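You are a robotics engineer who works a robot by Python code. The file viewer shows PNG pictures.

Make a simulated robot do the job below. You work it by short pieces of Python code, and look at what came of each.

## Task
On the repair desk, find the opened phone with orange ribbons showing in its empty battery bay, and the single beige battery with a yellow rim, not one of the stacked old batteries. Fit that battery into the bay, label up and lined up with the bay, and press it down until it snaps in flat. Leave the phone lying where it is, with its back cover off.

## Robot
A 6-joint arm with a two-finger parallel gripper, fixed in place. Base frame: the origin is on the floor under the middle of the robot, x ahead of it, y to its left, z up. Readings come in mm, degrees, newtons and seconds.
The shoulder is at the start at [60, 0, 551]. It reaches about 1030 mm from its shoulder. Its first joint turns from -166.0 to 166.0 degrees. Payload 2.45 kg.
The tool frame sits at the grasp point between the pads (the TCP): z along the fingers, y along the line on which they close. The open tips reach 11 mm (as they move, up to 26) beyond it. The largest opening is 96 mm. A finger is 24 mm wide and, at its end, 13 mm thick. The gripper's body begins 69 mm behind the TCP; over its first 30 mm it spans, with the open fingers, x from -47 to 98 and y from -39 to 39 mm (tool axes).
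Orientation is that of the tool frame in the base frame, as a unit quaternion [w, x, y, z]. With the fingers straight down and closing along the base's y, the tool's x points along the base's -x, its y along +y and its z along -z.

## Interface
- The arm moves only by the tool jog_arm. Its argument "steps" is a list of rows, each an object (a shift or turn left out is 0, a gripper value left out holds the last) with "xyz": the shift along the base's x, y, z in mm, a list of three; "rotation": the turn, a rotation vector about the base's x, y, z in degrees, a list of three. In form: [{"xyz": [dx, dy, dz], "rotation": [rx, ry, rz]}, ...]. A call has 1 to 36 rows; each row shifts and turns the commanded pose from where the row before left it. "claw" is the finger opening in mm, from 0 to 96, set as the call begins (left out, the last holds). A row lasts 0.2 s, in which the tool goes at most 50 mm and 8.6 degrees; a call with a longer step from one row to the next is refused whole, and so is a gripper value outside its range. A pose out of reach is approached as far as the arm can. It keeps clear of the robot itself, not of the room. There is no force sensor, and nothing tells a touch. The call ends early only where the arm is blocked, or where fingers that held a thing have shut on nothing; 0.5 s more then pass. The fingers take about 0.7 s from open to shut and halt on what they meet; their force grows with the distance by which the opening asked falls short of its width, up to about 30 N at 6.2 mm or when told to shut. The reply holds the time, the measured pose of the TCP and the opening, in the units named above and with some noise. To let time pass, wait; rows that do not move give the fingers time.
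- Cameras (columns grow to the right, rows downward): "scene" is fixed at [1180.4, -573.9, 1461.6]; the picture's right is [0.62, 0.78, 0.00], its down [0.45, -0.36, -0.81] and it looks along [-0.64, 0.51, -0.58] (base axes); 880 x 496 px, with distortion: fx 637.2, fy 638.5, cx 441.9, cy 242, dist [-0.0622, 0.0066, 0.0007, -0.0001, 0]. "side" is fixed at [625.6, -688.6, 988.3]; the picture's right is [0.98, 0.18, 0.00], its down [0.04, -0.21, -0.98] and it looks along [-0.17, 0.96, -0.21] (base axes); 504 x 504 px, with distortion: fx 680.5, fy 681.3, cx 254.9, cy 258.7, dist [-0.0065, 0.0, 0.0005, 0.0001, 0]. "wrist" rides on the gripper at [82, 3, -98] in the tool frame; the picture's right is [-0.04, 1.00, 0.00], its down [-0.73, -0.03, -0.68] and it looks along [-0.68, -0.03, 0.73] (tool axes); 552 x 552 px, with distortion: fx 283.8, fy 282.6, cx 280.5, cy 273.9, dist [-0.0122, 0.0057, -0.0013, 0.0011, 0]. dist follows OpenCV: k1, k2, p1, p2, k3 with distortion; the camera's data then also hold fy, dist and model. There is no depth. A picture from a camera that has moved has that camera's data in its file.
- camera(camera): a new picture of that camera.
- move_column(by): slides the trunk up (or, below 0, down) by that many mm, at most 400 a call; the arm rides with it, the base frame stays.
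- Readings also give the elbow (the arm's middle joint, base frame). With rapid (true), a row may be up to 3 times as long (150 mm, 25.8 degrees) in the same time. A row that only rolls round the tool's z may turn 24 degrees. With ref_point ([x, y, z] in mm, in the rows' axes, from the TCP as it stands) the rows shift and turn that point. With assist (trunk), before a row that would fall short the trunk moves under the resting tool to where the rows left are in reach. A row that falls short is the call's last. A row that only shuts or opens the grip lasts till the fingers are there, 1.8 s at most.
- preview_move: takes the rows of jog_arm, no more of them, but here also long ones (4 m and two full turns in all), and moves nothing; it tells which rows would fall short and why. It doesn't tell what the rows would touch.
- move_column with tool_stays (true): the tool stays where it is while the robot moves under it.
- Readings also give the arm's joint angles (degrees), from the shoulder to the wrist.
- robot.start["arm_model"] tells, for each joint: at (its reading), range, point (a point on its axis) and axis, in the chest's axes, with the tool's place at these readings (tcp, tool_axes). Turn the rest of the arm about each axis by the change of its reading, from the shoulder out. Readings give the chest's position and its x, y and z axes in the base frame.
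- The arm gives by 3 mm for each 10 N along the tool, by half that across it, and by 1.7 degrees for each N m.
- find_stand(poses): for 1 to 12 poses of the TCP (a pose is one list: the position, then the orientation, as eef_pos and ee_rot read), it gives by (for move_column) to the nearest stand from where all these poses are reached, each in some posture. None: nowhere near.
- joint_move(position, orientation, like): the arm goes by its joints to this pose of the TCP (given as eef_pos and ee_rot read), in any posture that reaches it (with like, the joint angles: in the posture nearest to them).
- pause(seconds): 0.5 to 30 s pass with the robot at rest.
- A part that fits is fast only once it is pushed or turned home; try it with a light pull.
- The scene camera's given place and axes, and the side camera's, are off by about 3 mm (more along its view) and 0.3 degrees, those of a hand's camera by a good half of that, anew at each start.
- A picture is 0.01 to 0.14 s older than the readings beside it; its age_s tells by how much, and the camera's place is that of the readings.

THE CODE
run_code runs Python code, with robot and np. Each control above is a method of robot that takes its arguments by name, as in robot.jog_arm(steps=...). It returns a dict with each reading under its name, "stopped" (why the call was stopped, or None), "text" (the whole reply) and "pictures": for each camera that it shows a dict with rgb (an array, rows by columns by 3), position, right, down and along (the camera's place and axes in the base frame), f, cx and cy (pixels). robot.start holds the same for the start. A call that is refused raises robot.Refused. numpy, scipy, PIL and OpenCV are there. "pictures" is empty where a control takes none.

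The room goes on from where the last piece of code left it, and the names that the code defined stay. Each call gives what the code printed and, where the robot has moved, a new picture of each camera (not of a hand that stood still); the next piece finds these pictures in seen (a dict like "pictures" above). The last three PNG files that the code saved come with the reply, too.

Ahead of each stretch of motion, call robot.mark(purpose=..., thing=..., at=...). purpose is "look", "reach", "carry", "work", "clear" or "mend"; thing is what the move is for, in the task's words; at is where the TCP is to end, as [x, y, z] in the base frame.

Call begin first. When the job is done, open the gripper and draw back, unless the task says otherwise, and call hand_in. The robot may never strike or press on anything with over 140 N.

Request:
begin()

```text
The code runs in /workdir/runs/start0.
time: 0.0
eef_pos: [380.6, 240.1, 934.1]
ee_rot: [0.0, 0.001, 1.0, 0.0]
grip_width: 96.1
joint angles: [-36.9, 3.6, 0.0, 62.4, 0.0, 114.0, 37.0]
elbow: [114.2, 40.2, 967.1]
trunk travel left (down, up): [-86.0, 64.0]
chest position: [-0.6, 0.4, 551.1]
chest axes: [[1.0, -0.0002, 0.0], [0.0002, 1.0, -0.0002], [0.0, 0.0002, 1.0]]
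at 0 s; pictures: scene, wrist, side
```

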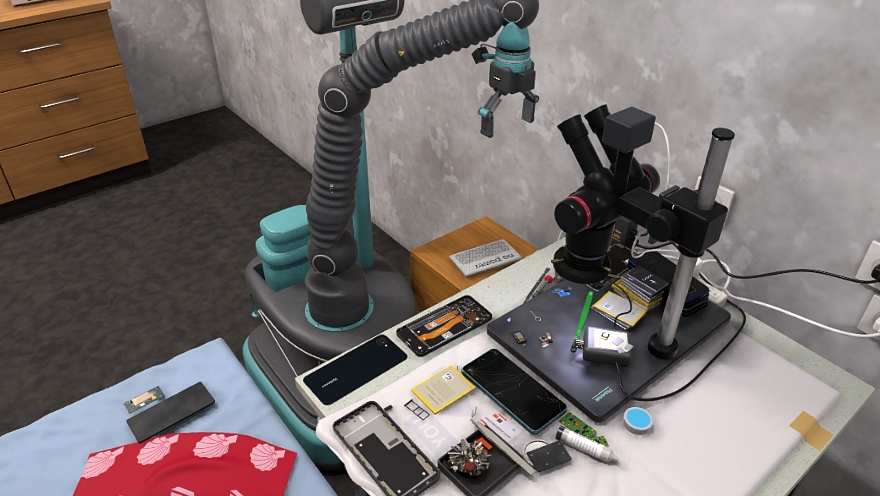

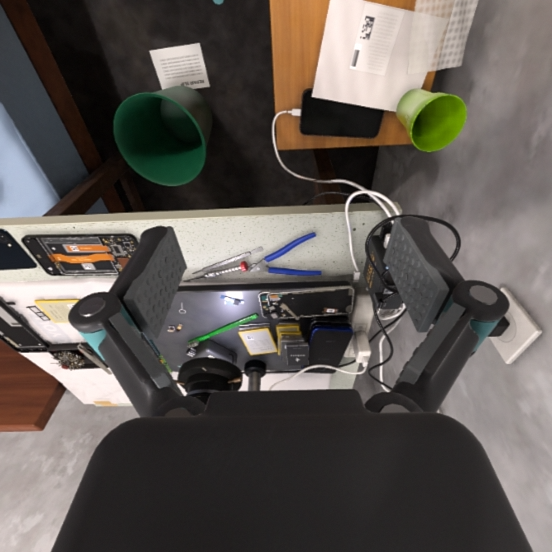

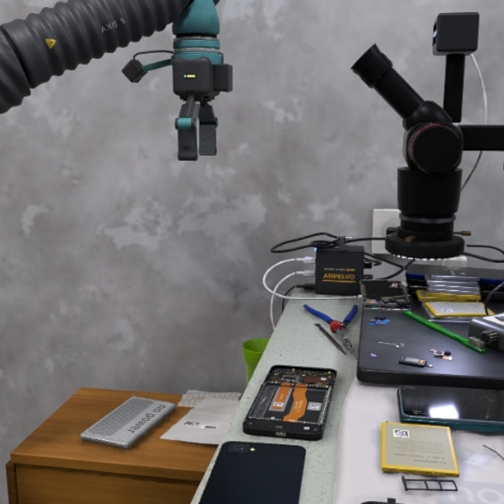

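```python
import cv2, json
from PIL import Image
S=robot.start
print({k:(v if k not in('pictures','text') else None) for k,v in S.items()})
for k,p in S['pictures'].items():
    print(k,{a:(b if a!='rgb' else b.shape) for a,b in p.items()})
def crop(p,x0,y0,x1,y1,s,name):
    im=p['rgb'][y0:y1,x0:x1]
    im=cv2.resize(im,None,fx=s,fy=s,interpolation=cv2.INTER_CUBIC)
    Image.fromarray(im).save(name)
P=S['pictures']
crop(P['scene'],380,280,540,430,6,'a.png')
crop(P['side'],230,350,480,500,4,'b.png')
crop(P['wrist'],0,210,160,360,6,'c.png')
```

```text
{'stopped': None, 'text': None, 'time': 0.0, 'eef_pos': [380.6, 240.1, 934.1], 'ee_rot': [0.0, 0.001, 1.0, 0.0], 'grip_width': 96.1, 'joint angles': [-36.9, 3.6, 0.0, 62.4, 0.0, 114.0, 37.0], 'elbow': [114.2, 40.2, 967.1], 'trunk travel left (down, up)': [-86.0, 64.0], 'chest position': [-0.6, 0.4, 551.1], 'chest axes': [[1.0, -0.0002, 0.0], [0.0002, 1.0, -0.0002], [0.0, 0.0002, 1.0]], 'pictures': None, 'arm_model': {'at': [-36.91, 3.6, 0.0, 62.4, 0.03, 113.99, 37.03], 'range': [[-164.0, 164.0], [-84.0, 118.0], [0.0, 0.0], [2.0, 147.0], [-164.0, 164.0], [-115.0, 115.0], [-172.0, 172.0]], 'point': [[60.0, -0.1, -174.9], [60.0, -0.1, 0.1], [66.2, 4.6, 124.6], [112.8, 39.5, 412.7], [189.6, 97.2, 499.3], [380.3, 240.4, 605.5], [380.3, 240.5, 535.5]], 'axis': [[0.0, 0.0002, -1.0], [-0.6006, 0.7996, 0.0001], [0.0, 0.0, 0.0], [-0.6006, 0.7996, 0.0001], [0.7305, 0.5486, 0.4067], [-0.6007, 0.7995, 0.0005], [-0.0003, 0.0005, -1.0]], 'slides': [False, False, False, False, False, False, False], 'tcp': [380.3, 240.5, 383.9], 'tool_axes': [[-1.0, 0.0019, 0.0003], [0.0019, 1.0, 0.0005], [-0.0003, 0.0005, -1.0]]}}
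scene {'position': array([1180.4, -573.9, 1461.6]), 'right': array([0.6234, 0.7819, 0.    ]), 'down': array([ 0.4546, -0.3624, -0.8136]), 'along': array([-0.6362,  0.5072, -0.5814]), 'f': 637.2, 'cx': 441.9, 'cy': 242.0, 'fy': 638.5, 'dist': array([-0.0622,  0.0066,  0.0007, -0.0001,  0.    ]), 'model': 'radial', 'age_s': 0.032, 'rgb': (496, 880, 3)}
wrist {'position': array([ 297.9,  244.4, 1033.2]), 'right': array([4.160e-02, 9.991e-01, 5.000e-04]), 'down': array([ 0.7349, -0.031 ,  0.6774]), 'along': array([ 0.6769, -0.0278, -0.7356]), 'f': 283.8, 'cx': 280.5, 'cy': 273.9, 'fy': 282.6, 'dist': array([-0.0122,  0.0057, -0.0013,  0.0011,  0.    ]), 'model': 'radial', 'age_s': 0.024, 'rgb': (552, 552, 3)}
side {'position': array([ 625.6, -688.6,  988.3]), 'right': array([0.9841, 0.1775, 0.    ]), 'down': array([ 0.0377, -0.2089, -0.9772]), 'along': array([-0.1734,  0.9617, -0.2123]), 'f': 680.5, 'cx': 254.9, 'cy': 258.7, 'fy': 681.3, 'dist': array([-0.0065,  0.    ,  0.0005,  0.0001,  0.    ]), 'model': 'radial', 'age_s': 0.041, 'rgb': (504, 504, 3)}
at 0 s; pictures: a.png, b.png, c.png
```

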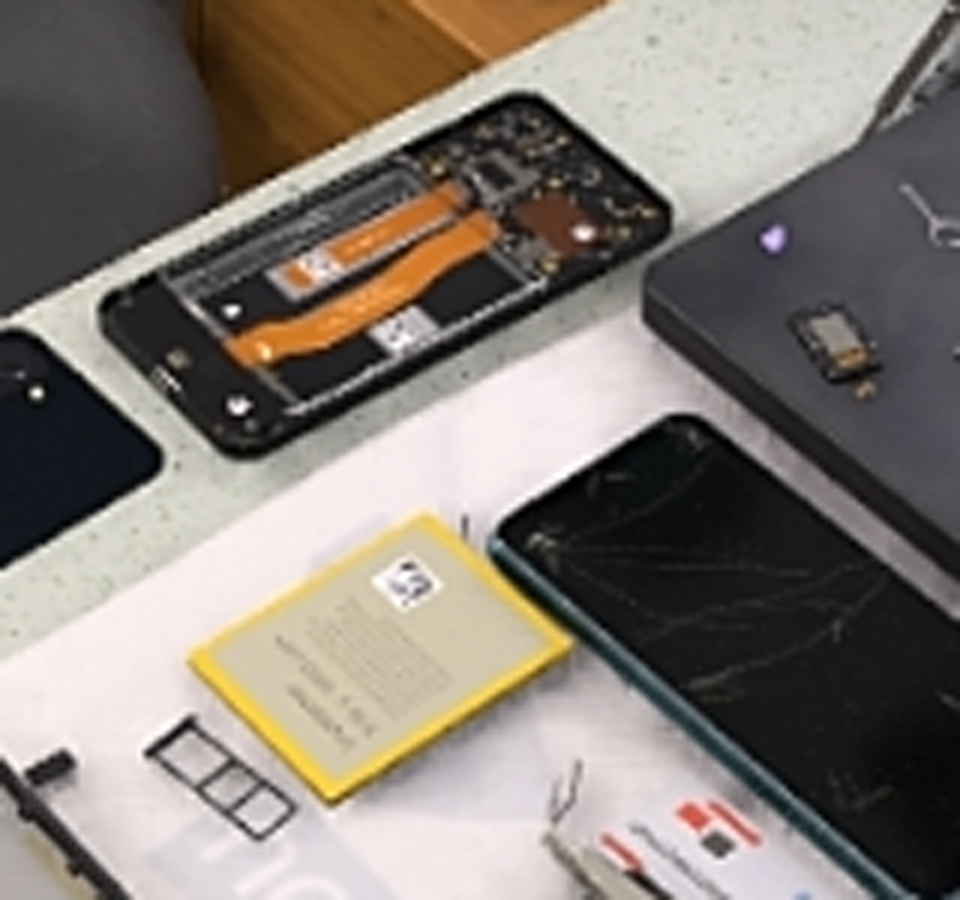

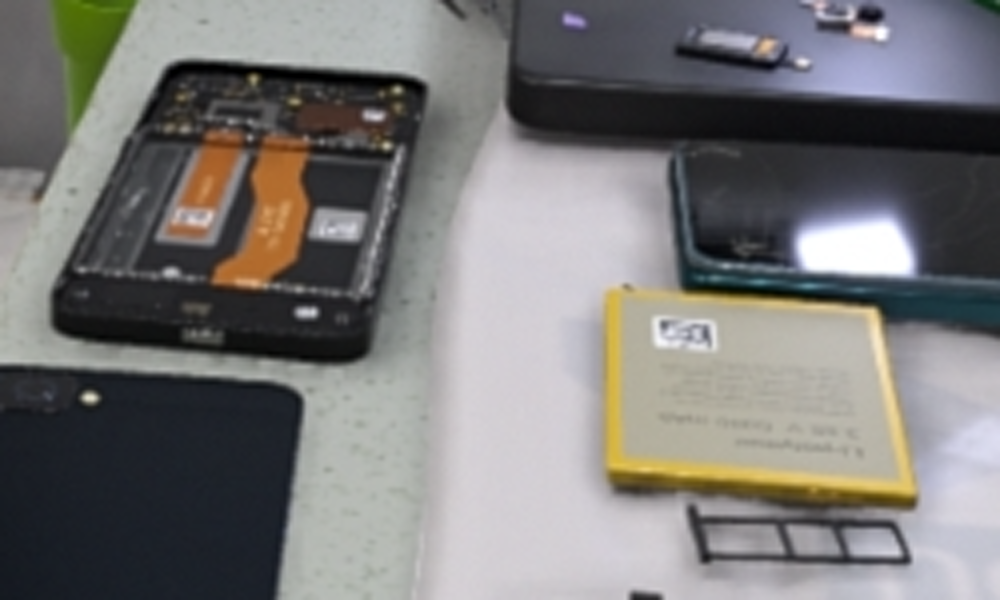

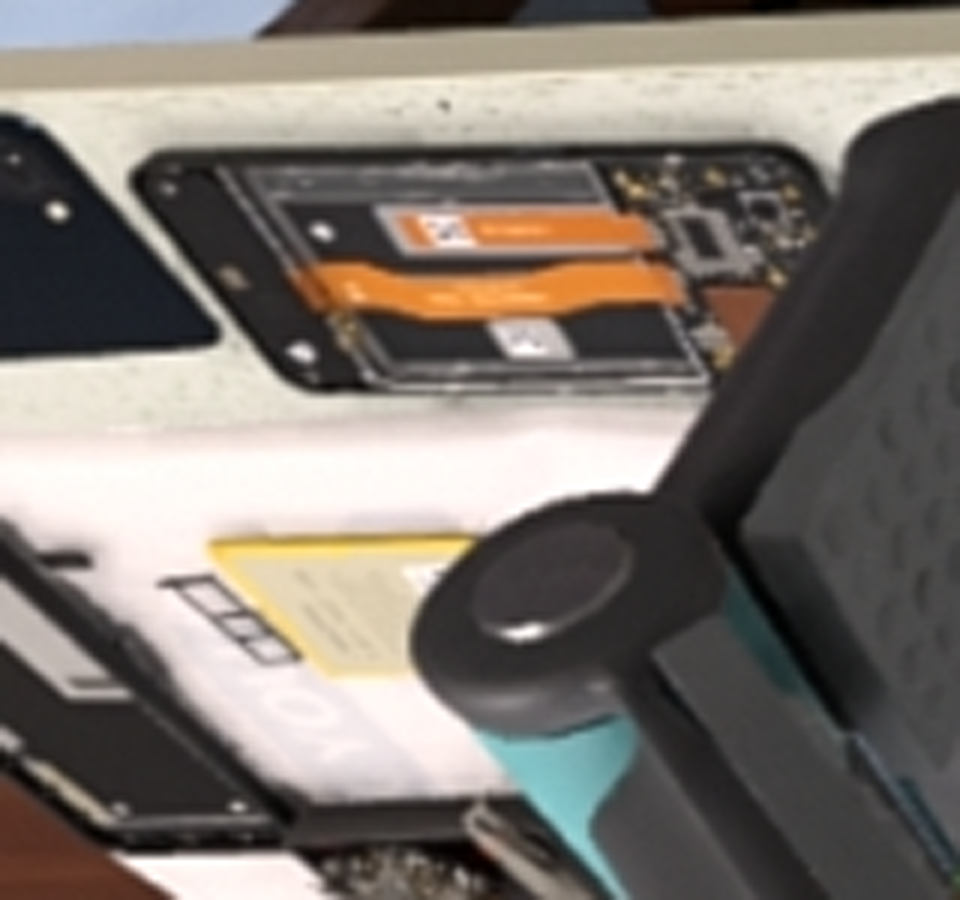

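```python
from scipy.spatial.transform import Rotation as Rot
from scipy.optimize import least_squares
np.set_printoptions(precision=2,suppress=True,linewidth=150)
def Kof(p): return np.array([[p['f'],0,p['cx']],[0,p['fy'],p['cy']],[0,0,1.]])
def Rof(p):
    R=np.array([p['right'],p['down'],p['along']],float)
    u,s,vt=np.linalg.svd(R); return u@vt
def ray(p,uv):
    n=cv2.undistortPoints(np.array(uv,float).reshape(1,1,2),Kof(p),np.array(p['dist'],float)).ravel()
    d=Rof(p).T@np.array([n[0],n[1],1]); return np.array(p['position'],float),d/np.linalg.norm(d)
def proj(p,X):
    X=np.array(X,float).reshape(-1,3)
    c=(X-np.array(p['position']))@Rof(p).T
    uv,_=cv2.projectPoints(c,np.zeros(3),np.zeros(3),Kof(p),np.array(p['dist'],float))
    return uv.reshape(-1,2)
def onz(p,uv,z):
    o,d=ray(p,uv); return o+d*(z-o[2])/d[2]
def tri(obs):
    A=np.zeros((3,3));b=np.zeros(3)
    for p,uv in obs:
        o,d=ray(p,uv);M=np.eye(3)-np.outer(d,d);A+=M;b+=M@o
    X=np.linalg.solve(A,b)
    return X,[np.round(proj(p,X)[0]-uv,1) for p,uv in obs]
def un(X,Y,x0,y0,s): return np.array([x0+(X+.5)/s-.5,y0+(Y+.5)/s-.5])
sc=lambda X,Y:(P['scene'],un(X,Y,380,280,6))
sd=lambda X,Y:(P['side'],un(X,Y,230,350,4))
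wr=lambda X,Y:(P['wrist'],un(X,Y,0,210,6))
for n,o in dict(A=[sc(190,657),sd(607,472),wr(208,543)],A2=[sc(190,657),sd(607,472)],B=[sc(424,512),sd(606,290)],C=[sc(574,643),sd(880,307)],D=[sc(333,795),sd(915,487),wr(328,675)],
  qr=[sc(404,333),sd(337,226),wr(530,338)],qr2=[sc(320,264),sd(191,217),wr(447,230)],dot=[sc(237,404),sd(306,313),wr(302,351)],dot2=[sc(232,310),sd(172,272),wr(322,231)],
  bay1=[sc(162,279),sd(72,270),wr(217,166)],bay2=[sc(290,412),sd(364,295),wr(372,385)],bay3=[sc(545,286),sd(402,150),wr(712,385)],bay4=[sc(407,155),sd(135,135),wr(592,163)]).items():
    print(n,*tri(o))
```

```text
A [ 636.43 -193.59  712.7 ] [array([ 3.4, -0.6]), array([-0.7,  3.7]), array([-3.5,  0.1])]
A2 [ 637.39 -200.75  718.92] [array([-0.1, -0.7]), array([0.9, 1.2])]
B [ 637.06 -124.01  720.53] [array([-0.1, -0.6]), array([0.6, 0.8])]
C [ 695.66 -122.59  720.63] [array([-0.1, -0.8]), array([0.9, 1.1])]
D [ 694.86 -192.66  714.41] [array([ 3.7, -1. ]), array([-0.5,  4.3]), array([-3.2,  0.2])]
qr [571.38 -70.27 703.99] [array([ 3.3, -0.6]), array([-1.2,  2.9]), array([-3.4, -0.1])]
qr2 [535.45 -72.33 704.81] [array([ 3.3, -0.3]), array([-1.5,  2.5]), array([-3.8, -0.2])]
dot [ 569.49 -127.61  708.93] [array([ 3.5, -0.2]), array([-1.6,  2.9]), array([-3.9,  0. ])]
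dot2 [ 535.15 -103.76  704.71] [array([ 3.4, -0.2]), array([-2. ,  2.8]), array([-3.8,  0.1])]
bay1 [ 513.62 -113.73  707.6 ] [array([ 2.9, -0.5]), array([-1.5,  3.3]), array([-3.5,  0.2])]
bay2 [ 581.5  -117.11  708.94] [array([ 4.2, -0.3]), array([-1.7,  3.2]), array([-4.5, -0.1])]
bay3 [584.71 -27.7  707.41] [array([ 3.9, -0.8]), array([-0.6,  2.4]), array([-4.1, -0.9])]
bay4 [514.91 -24.72 706.36] [array([ 2.6, -0.3]), array([-0. ,  1.3]), array([-3.5, -1.2])]
at 0 s; pictures: none, as the robot has not moved
```

```python
for n,a,b in [('eye1',(569,121),(366,62)),('eye2',(596,110),(366,55)),('cam',(630,128),(456,33)),('ring',(582,268),(424,245))]:
    print(n,*tri([(P['scene'],np.array(a)),(P['side'],np.array(b))]))
crop(P['scene'],460,30,560,145,8,'a.png')
crop(P['side'],110,30,250,170,6,'b.png')
def rows(d,rot=(0,0,0),n=None,ease=True):
    d=np.array(d,float);rot=np.array(rot,float)
    t=np.linspace(0,1,n+1)
    s=(t-np.sin(2*np.pi*t)/(2*np.pi)*0.6) if ease else t
    return [dict(xyz=(d*k).tolist(),rotation=(rot*k).tolist()) for k in np.diff(s)]
r=robot.preview_move(steps=[dict(xyz=[180,-360,-80],rotation=[0,0,90]),dict(xyz=[106,-40,-70]),dict(xyz=[0,0,-50]),dict(xyz=[-117,90,0])])
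print(r['text'])
```

```text
eye1 [ 604.73  135.2  1046.3 ] [array([1.1, 2.3]), array([-2.1, -2.7])]
eye2 [ 606.35  191.43 1054.5 ] [array([-0.3, -0.6]), array([0.6, 0.7])]
cam [ 706.35  142.82 1074.34] [array([0. , 0.1]), array([-0.1, -0.1])]
ring [684.13 110.26 832.85] [array([-0.7, -2.5]), array([2.3, 2.7])]
every row is in reach
at 0 s; pictures: scene, wrist, side, a.png, b.png
```

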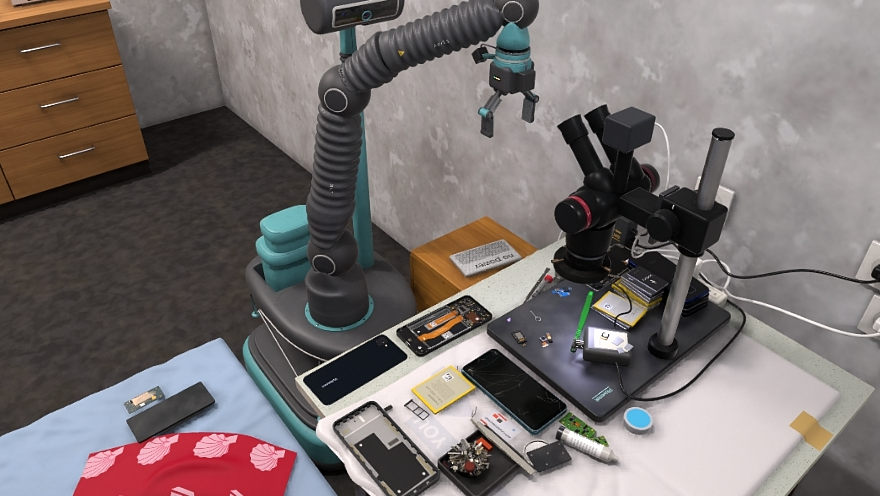

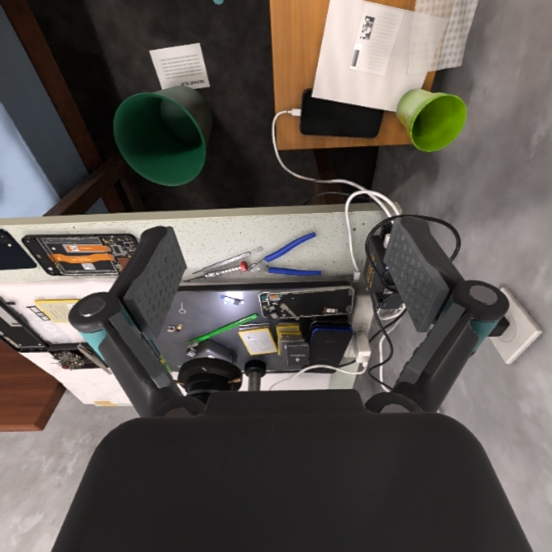

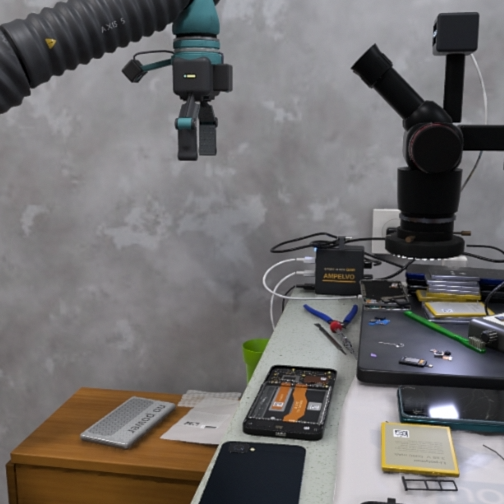

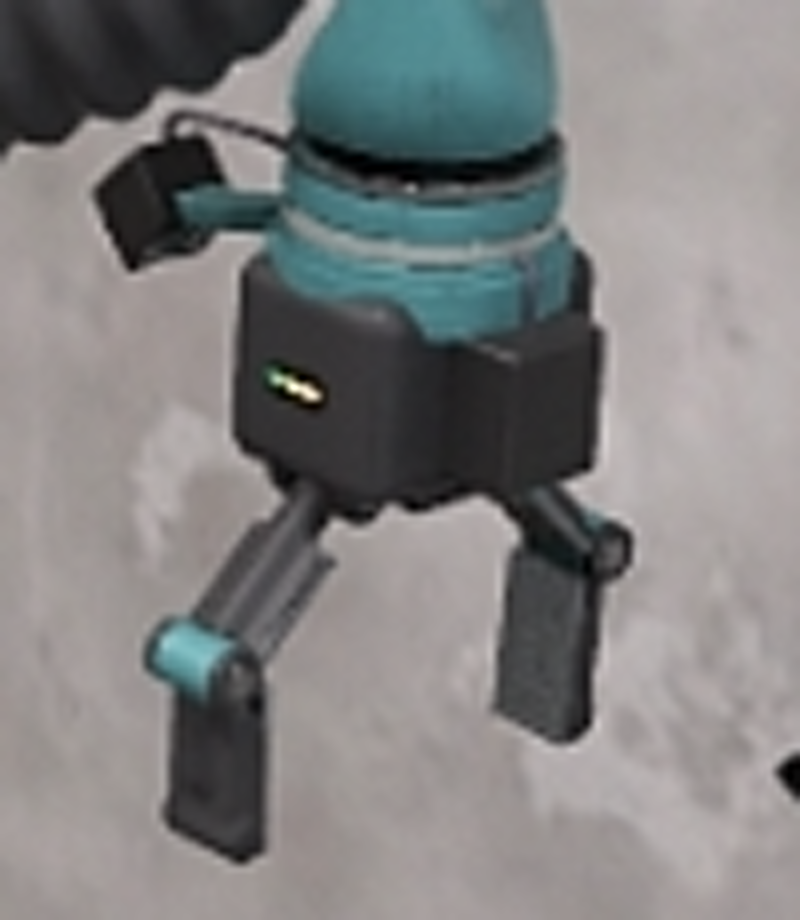

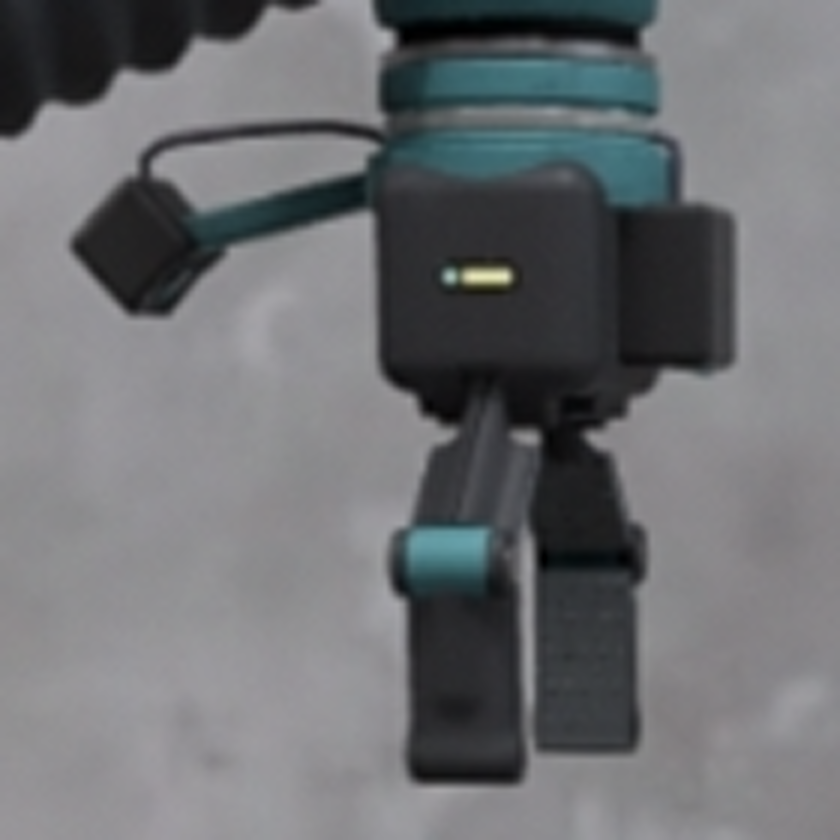

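```python
LOG=[dict(r=S,p=S['pictures'])]
def go(steps,**k):
    r=robot.jog_arm(steps=steps,**k)
    print(r['text'])
    p=dict(r['pictures'])
    for c in('wrist','side','scene'):
        if c not in p: p[c]=robot.camera(camera=c)['pictures'][c]
    LOG.append(dict(r=r,p=p)); return r
robot.mark(purpose='reach',thing='beige battery with yellow rim',at=[666,-160,740])
r=go(rows([570-380.6,-110-240.1,810-934.1],[0,0,90],n=18),claw=78)
print(r['pictures'].keys())
```

```text
time: 4.0
eef_pos: [569.9, -110.8, 809.7]
ee_rot: [0.002, -0.705, 0.709, 0.001]
grip_width: 78.0
joint angles: [12.3, 14.9, 0.0, 67.8, 0.2, 97.3, -101.9]
elbow: [204.3, -31.7, 941.9]
joints allow a turn about the tool's z of: [270.0, -70.0]
trunk travel left (down, up): [-86.0, 64.0]
chest position: [-0.5, 0.3, 551.1]
chest axes: [[1.0, 0.0, -0.0002], [0.0, 1.0, 0.0], [0.0002, 0.0, 1.0]]
dict_keys([])
at 4 s; pictures: scene, wrist, side
```

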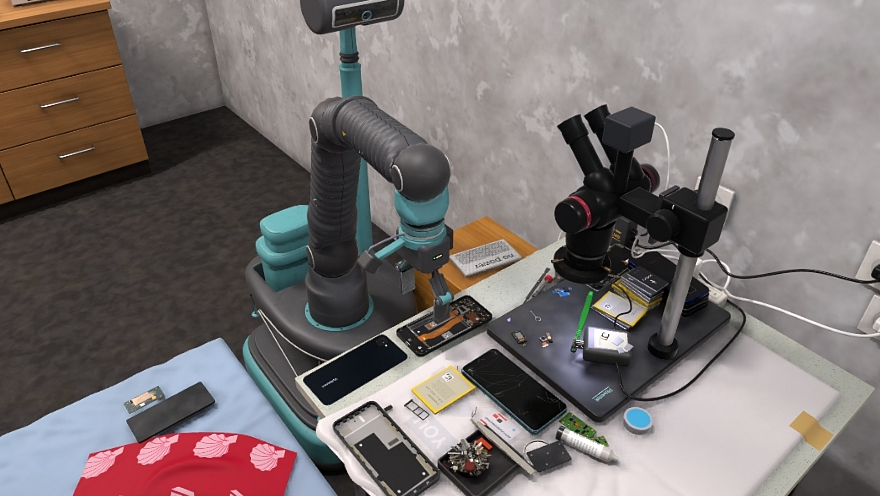

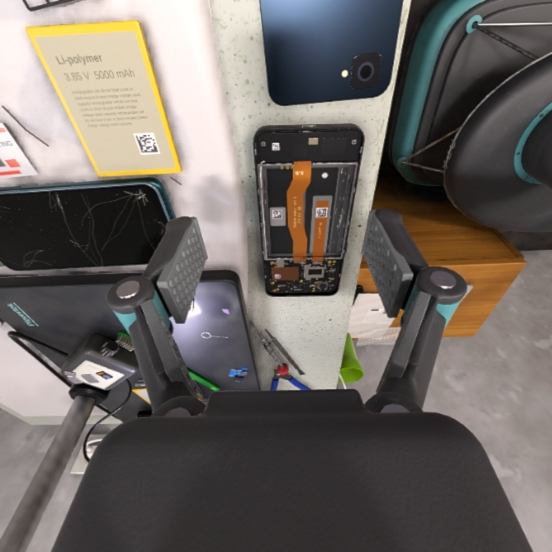

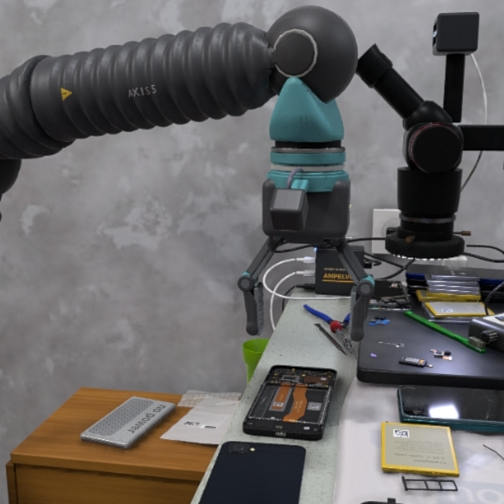

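```python
def snap(c,n=6):
    rs=[robot.camera(camera=c) for _ in range(n)]
    ps=[r['pictures'][c] for r in rs]
    p=dict(ps[0])
    p['rgb']=np.mean([q['rgb'] for q in ps],0).round().astype(np.uint8)
    for k in('position','right','down','along'): p[k]=np.mean([q[k] for q in ps],0)
    if c=='wrist':
        print('cam',p['position'],np.std([q['position'] for q in ps],0),np.std([q['along'] for q in ps],0)*1000)
    if 'eef_pos' in rs[0]:
        p['eef']=np.mean([r['eef_pos'] for r in rs],0); p['q']=np.mean([r['ee_rot'] for r in rs],0)
    return p
V1={c:snap(c) for c in('wrist','side','scene')}
print(robot.camera(camera='wrist')['text'])
crop(V1['wrist'],240,115,380,305,6,'a.png')
crop(V1['wrist'],15,10,195,190,6,'b.png')
crop(V1['side'],225,230,395,350,6,'c.png')
```

```text
cam [ 564.6 -192.3  908.1] [0. 0. 0.] [0. 0. 0.]
taken
at 4 s; pictures: a.png, b.png, c.png
```

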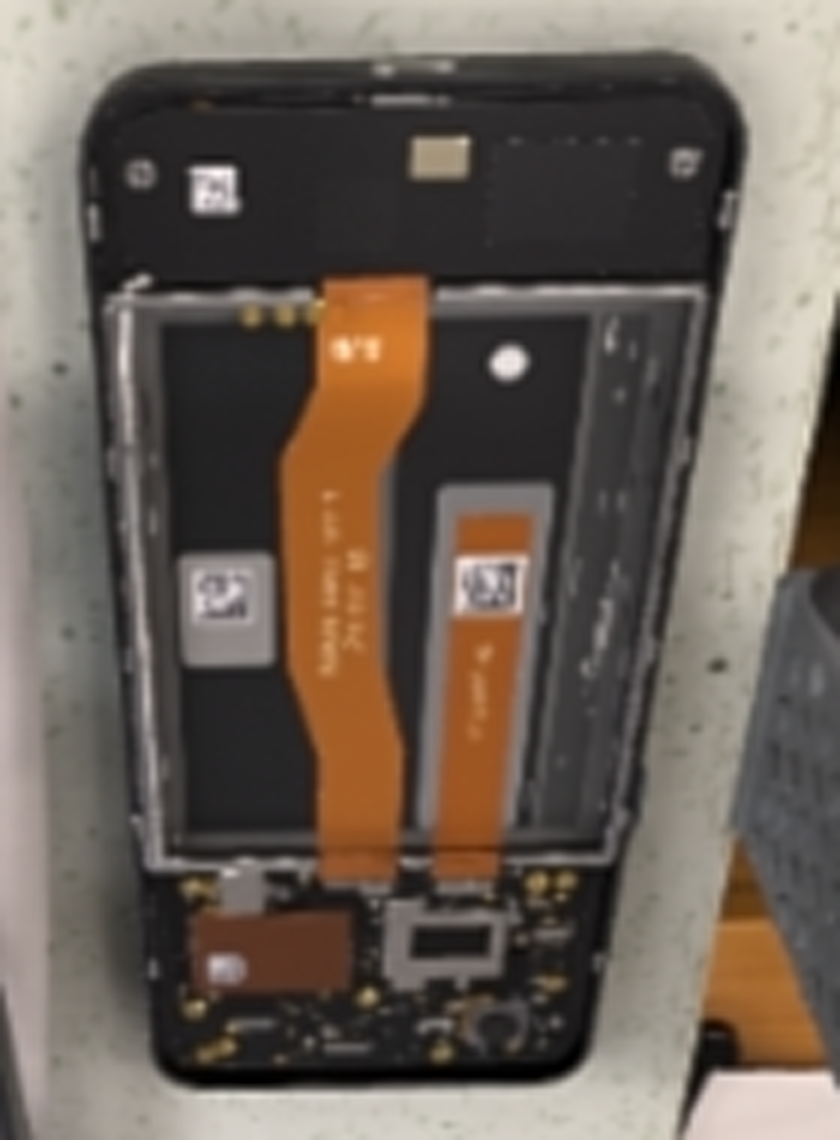

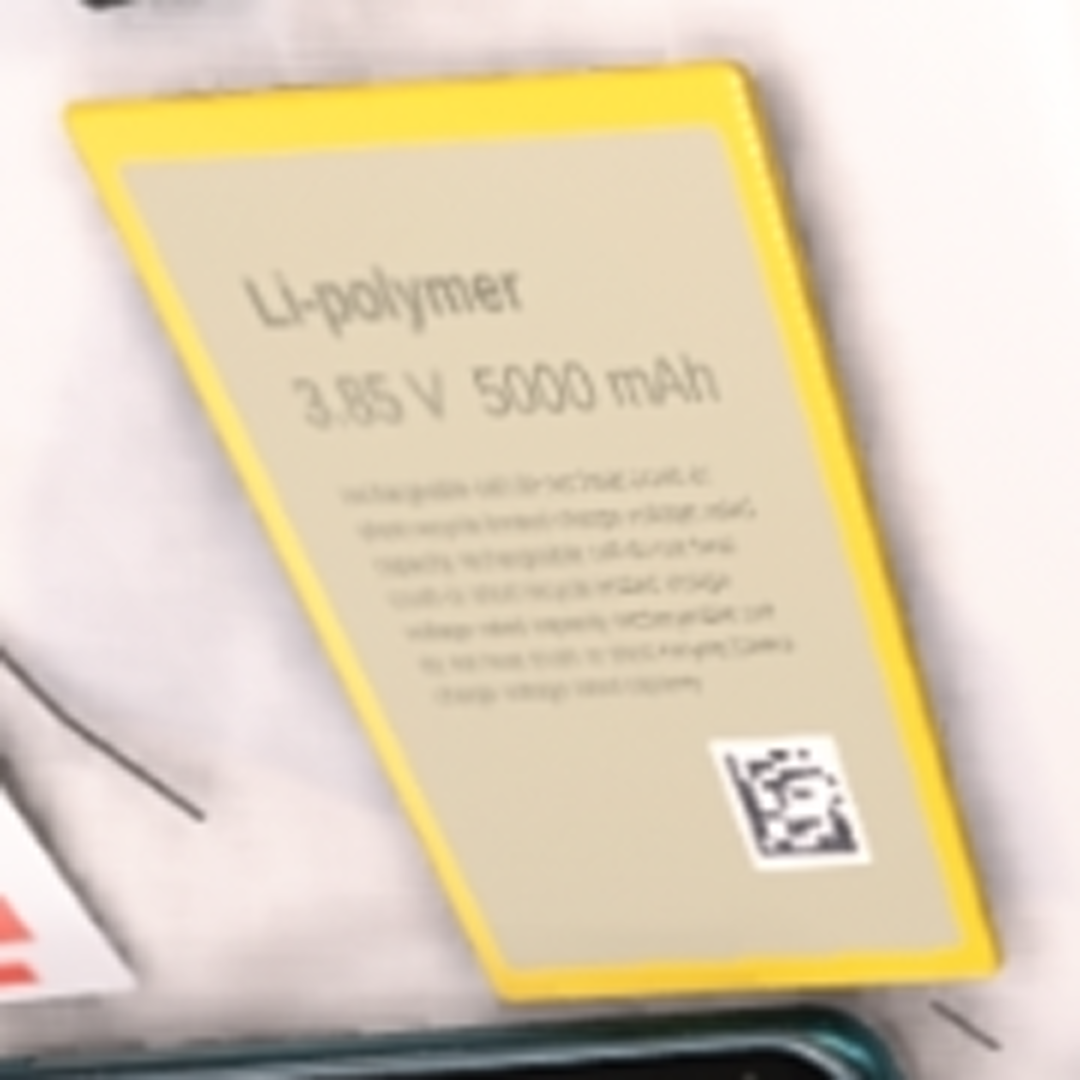

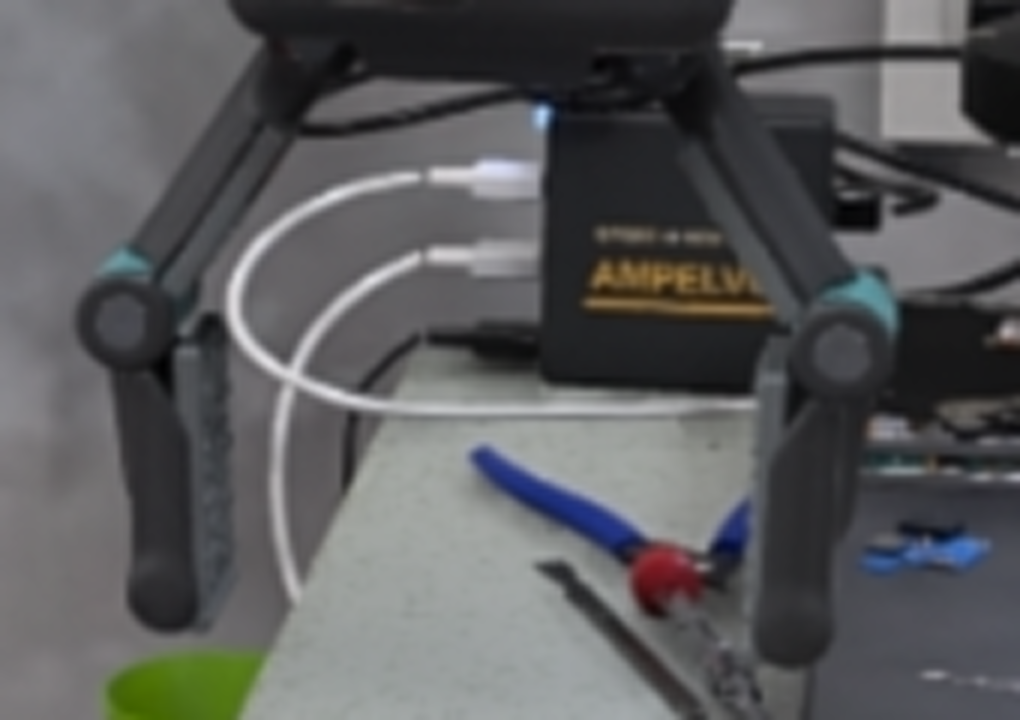

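```python
w1b=lambda X,Y:(V1['wrist'],un(X,Y,15,10,6))
w1p=lambda X,Y:(V1['wrist'],un(X,Y,240,115,6))
for n,o in dict(A=[wr(208,543),w1b(735,62)],D=[wr(328,675),w1b(62,105)],qr=[wr(530,338),w1p(222,597)],qr2=[wr(447,230),w1p(490,585)],dot=[wr(302,351),w1p(214,190)],dot2=[wr(322,231),w1p(509,362)]).items():
    print(n,*tri(o))
for z in (708,712,716):
    print(z,[onz(*w1b(*c),z)[:2] for c in[(735,62),(992,972),(503,1002),(62,105)]])
crop(V1['side'],370,410,470,495,10,'a.png')
crop(V1['side'],235,358,345,448,10,'b.png')
crop(V1['wrist'],130,195,450,330,3,'c.png')
```

```text
A [ 640.35 -192.76  708.81] [array([-0.1, -0.1]), array([-0.2,  0.2])]
D [ 700.26 -192.65  709.89] [array([-0., -0.]), array([-0.,  0.])]
qr [574.08 -68.05 700.85] [array([-0.1, -0.2]), array([-0.3,  0.2])]
qr2 [537.31 -69.24 702.59] [array([-0.2, -0.2]), array([-0.4,  0.3])]
dot [ 571.72 -124.56  706.29] [array([-0.1, -0.1]), array([-0.2,  0.2])]
dot2 [ 536.56 -100.69  702.27] [array([-0.3, -0.2]), array([-0.5,  0.3])]
708 [array([ 640.52, -192.82]), array([ 641.32, -110.89]), array([ 702.33, -110.08]), array([ 701.54, -192.66])]
712 [array([ 639.01, -192.81]), array([ 639.78, -112.52]), array([ 699.58, -111.72]), array([ 698.8 , -192.65])]
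716 [array([ 637.49, -192.8 ]), array([ 638.25, -114.14]), array([ 696.82, -113.36]), array([ 696.07, -192.65])]
at 4 s; pictures: a.png, b.png, c.png
```

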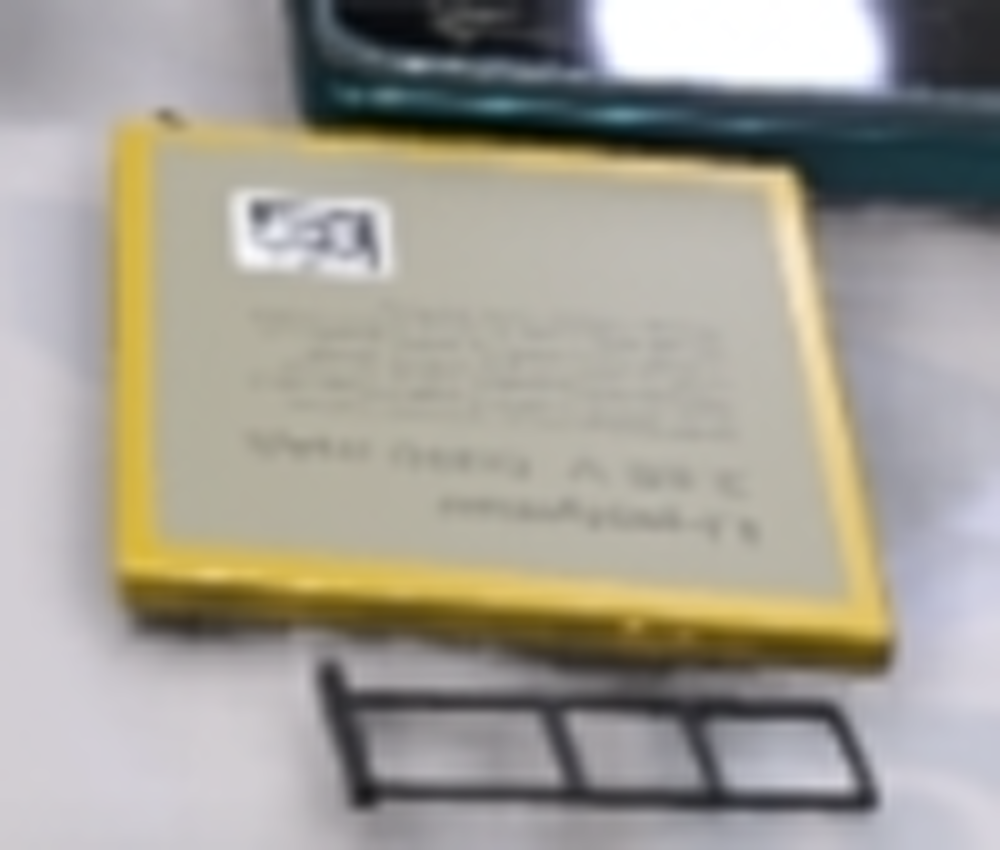

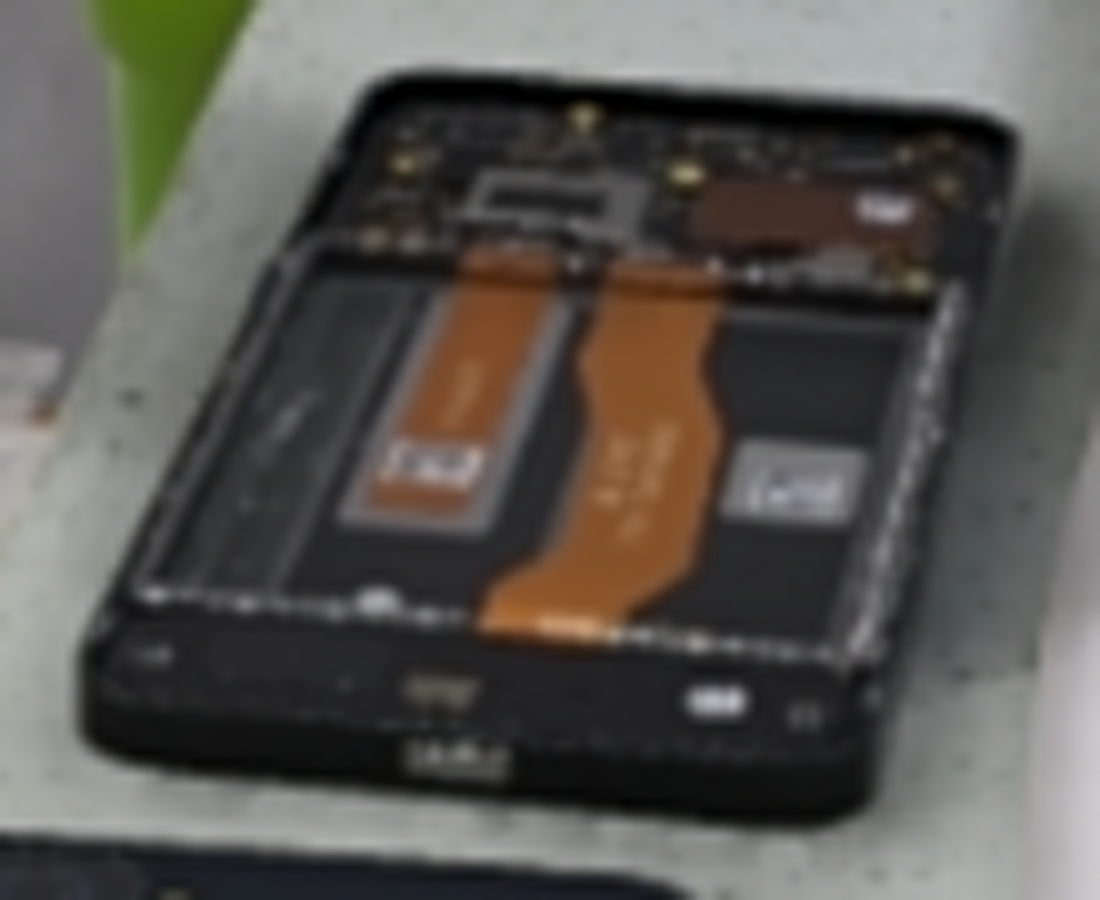

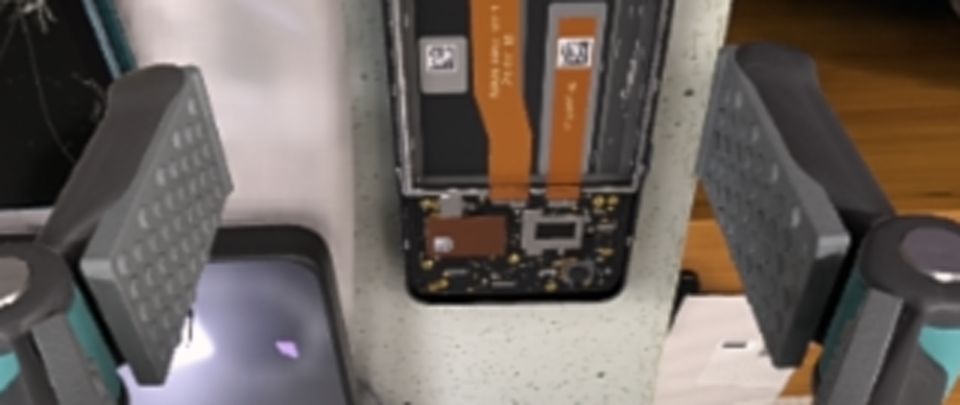

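```python
robot.mark(purpose='reach',thing='beige battery with yellow rim',at=[670.5,-152,752])
r=go(rows([100.5,-41.5,-58],n=7),claw=70)
V2={c:snap(c) for c in('wrist','side','scene')}
crop(V2['wrist'],150,90,430,330,4,'a.png')
crop(V2['side'],340,370,504,500,6,'b.png')
```

```text
time: 5.8
eef_pos: [671.0, -151.8, 750.5]
ee_rot: [0.001, -0.706, 0.709, 0.002]
grip_width: 70.0
joint angles: [14.0, 32.1, 0.0, 50.2, 0.2, 97.8, -103.7]
elbow: [307.6, -60.9, 882.6]
joints allow a turn about the tool's z of: [270.0, -60.0]
trunk travel left (down, up): [-86.0, 64.0]
chest position: [-0.5, 0.3, 551.1]
chest axes: [[1.0, 0.0, -0.0002], [0.0, 1.0, 0.0], [0.0002, 0.0, 1.0]]
cam [ 667.1 -234.1  849.8] [0. 0. 0.] [0. 0. 0.]
at 6 s; pictures: scene, wrist, side, a.png, b.png
```

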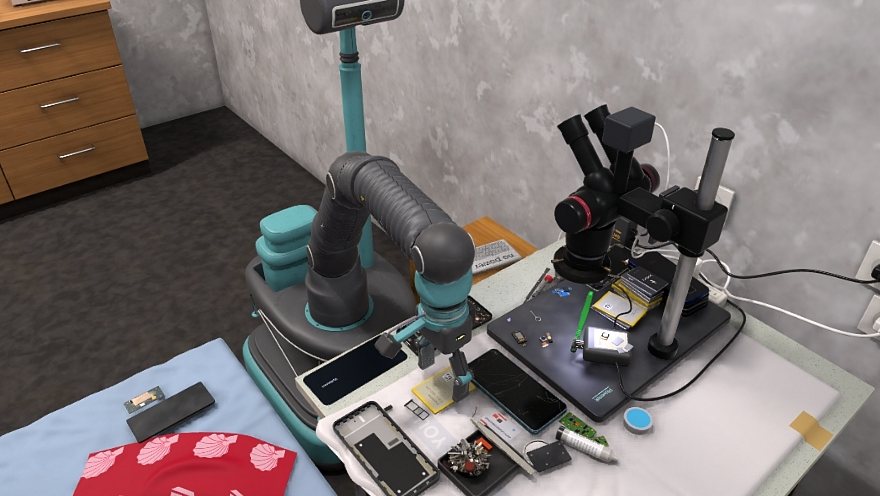

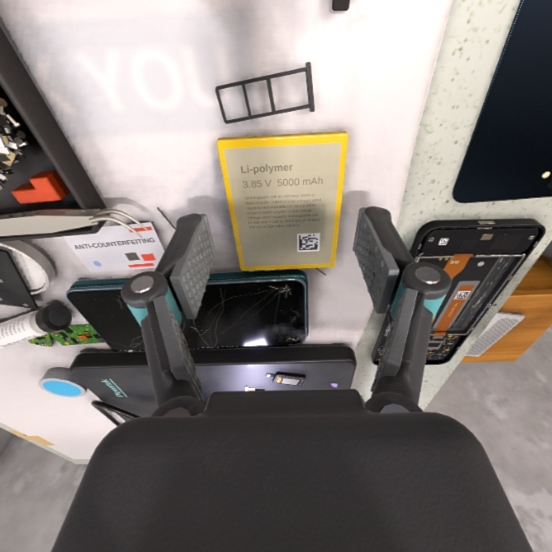

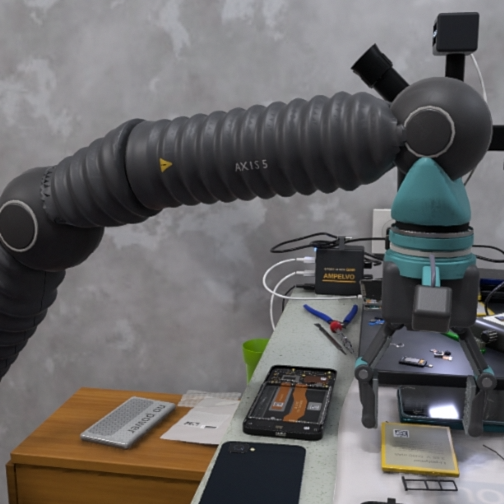

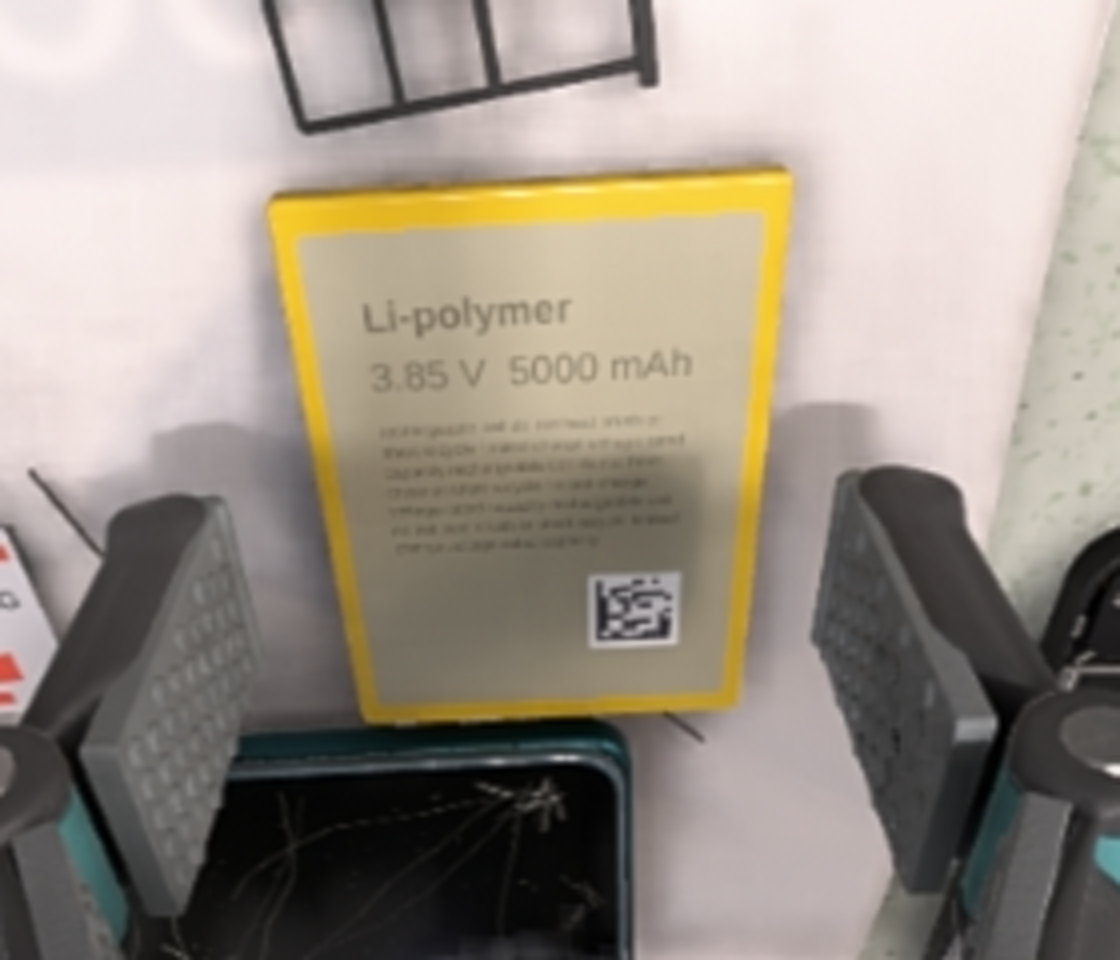

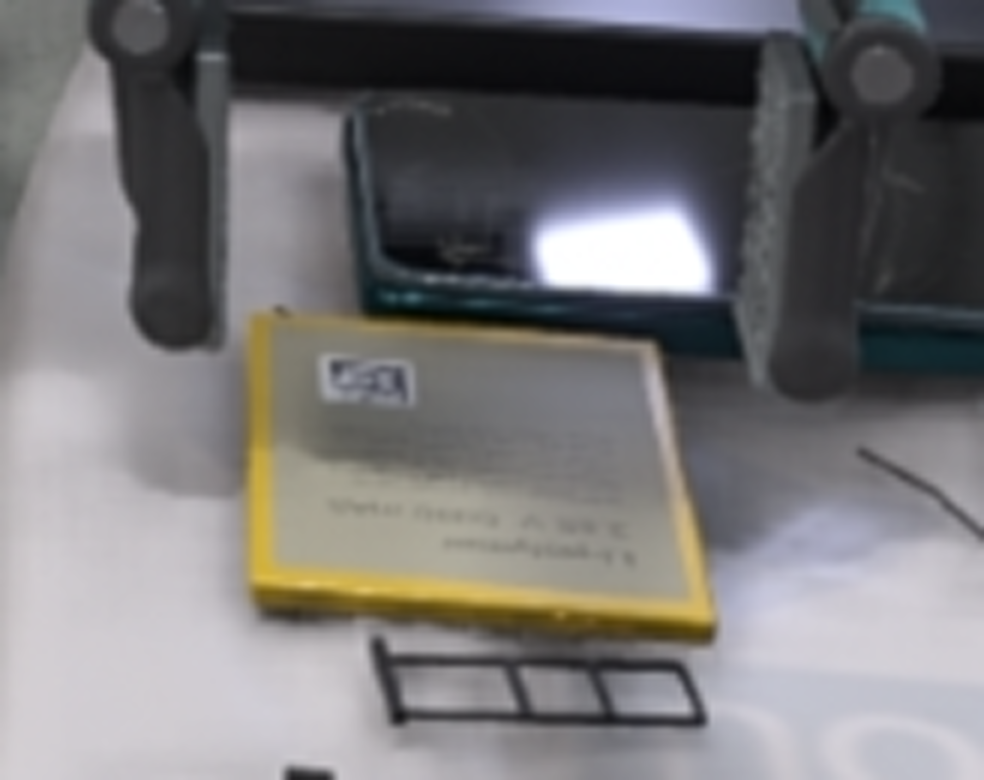

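```python
V0={'wrist':P['wrist'],'side':P['side'],'scene':P['scene']}
def ortho(p,cx,cy,z,w,h,res,img=None):
    xs=cx+(np.arange(int(w/res))-(int(w/res)-1)/2)*res
    ys=cy-(np.arange(int(h/res))-(int(h/res)-1)/2)*res
    X,Y=np.meshgrid(xs,ys)
    uv=fproj(p,np.c_[X.ravel(),Y.ravel(),np.full(X.size,z)]).astype(np.float32)
    return cv2.remap(p['rgb'] if img is None else img,uv[:,0].reshape(X.shape),uv[:,1].reshape(X.shape),cv2.INTER_CUBIC)
def cproj(p,c):
    x=c[:,0]/c[:,2];y=c[:,1]/c[:,2];k1,k2,p1,p2,k3=p['dist'];r2=x*x+y*y
    f=1+k1*r2+k2*r2*r2
    return np.c_[p['f']*(x*f+2*p1*x*y+p2*(r2+2*x*x))+p['cx'],p['fy']*(y*f+p1*(r2+2*y*y)+2*p2*x*y)+p['cy']]
def fproj(p,X):
    return cproj(p,(np.array(X,float).reshape(-1,3)-p['position'])@Rof(p).T)
ims=[ortho(p,630,-110,707,280,280,0.5) for p in(V0['wrist'],V1['wrist'],V2['wrist'],V1['side'])]
Image.fromarray(np.vstack([np.hstack(ims[:2]),np.hstack(ims[2:])])).save('a.png')
crop(V2['wrist'],115,200,225,330,9,'b.png')
crop(V2['wrist'],345,195,455,325,9,'c.png')
for V,l in zip((V0,V1,V2),LOG):
    r=l['r'];q=r['ee_rot'];R=Rot.from_quat([*q[1:],q[0]]).as_matrix();p=V['wrist']
    print(R.T@(p['position']-r['eef_pos']),(Rof(p)@R).ravel()*100)
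```

```text
[ 82.71   4.13 -99.1 ] [ -3.96  99.92  -0.05 -73.5   -2.95 -67.74 -67.69  -2.65  73.56]
[ 81.11   4.7  -98.75] [ -4.07  99.92  -0.04 -73.47  -3.02 -67.77 -67.72  -2.73  73.53]
[ 81.89   3.69 -99.64] [ -4.08  99.92  -0.03 -73.41  -3.02 -67.84 -67.78  -2.74  73.47]
at 6 s; pictures: a.png, b.png, c.png
```

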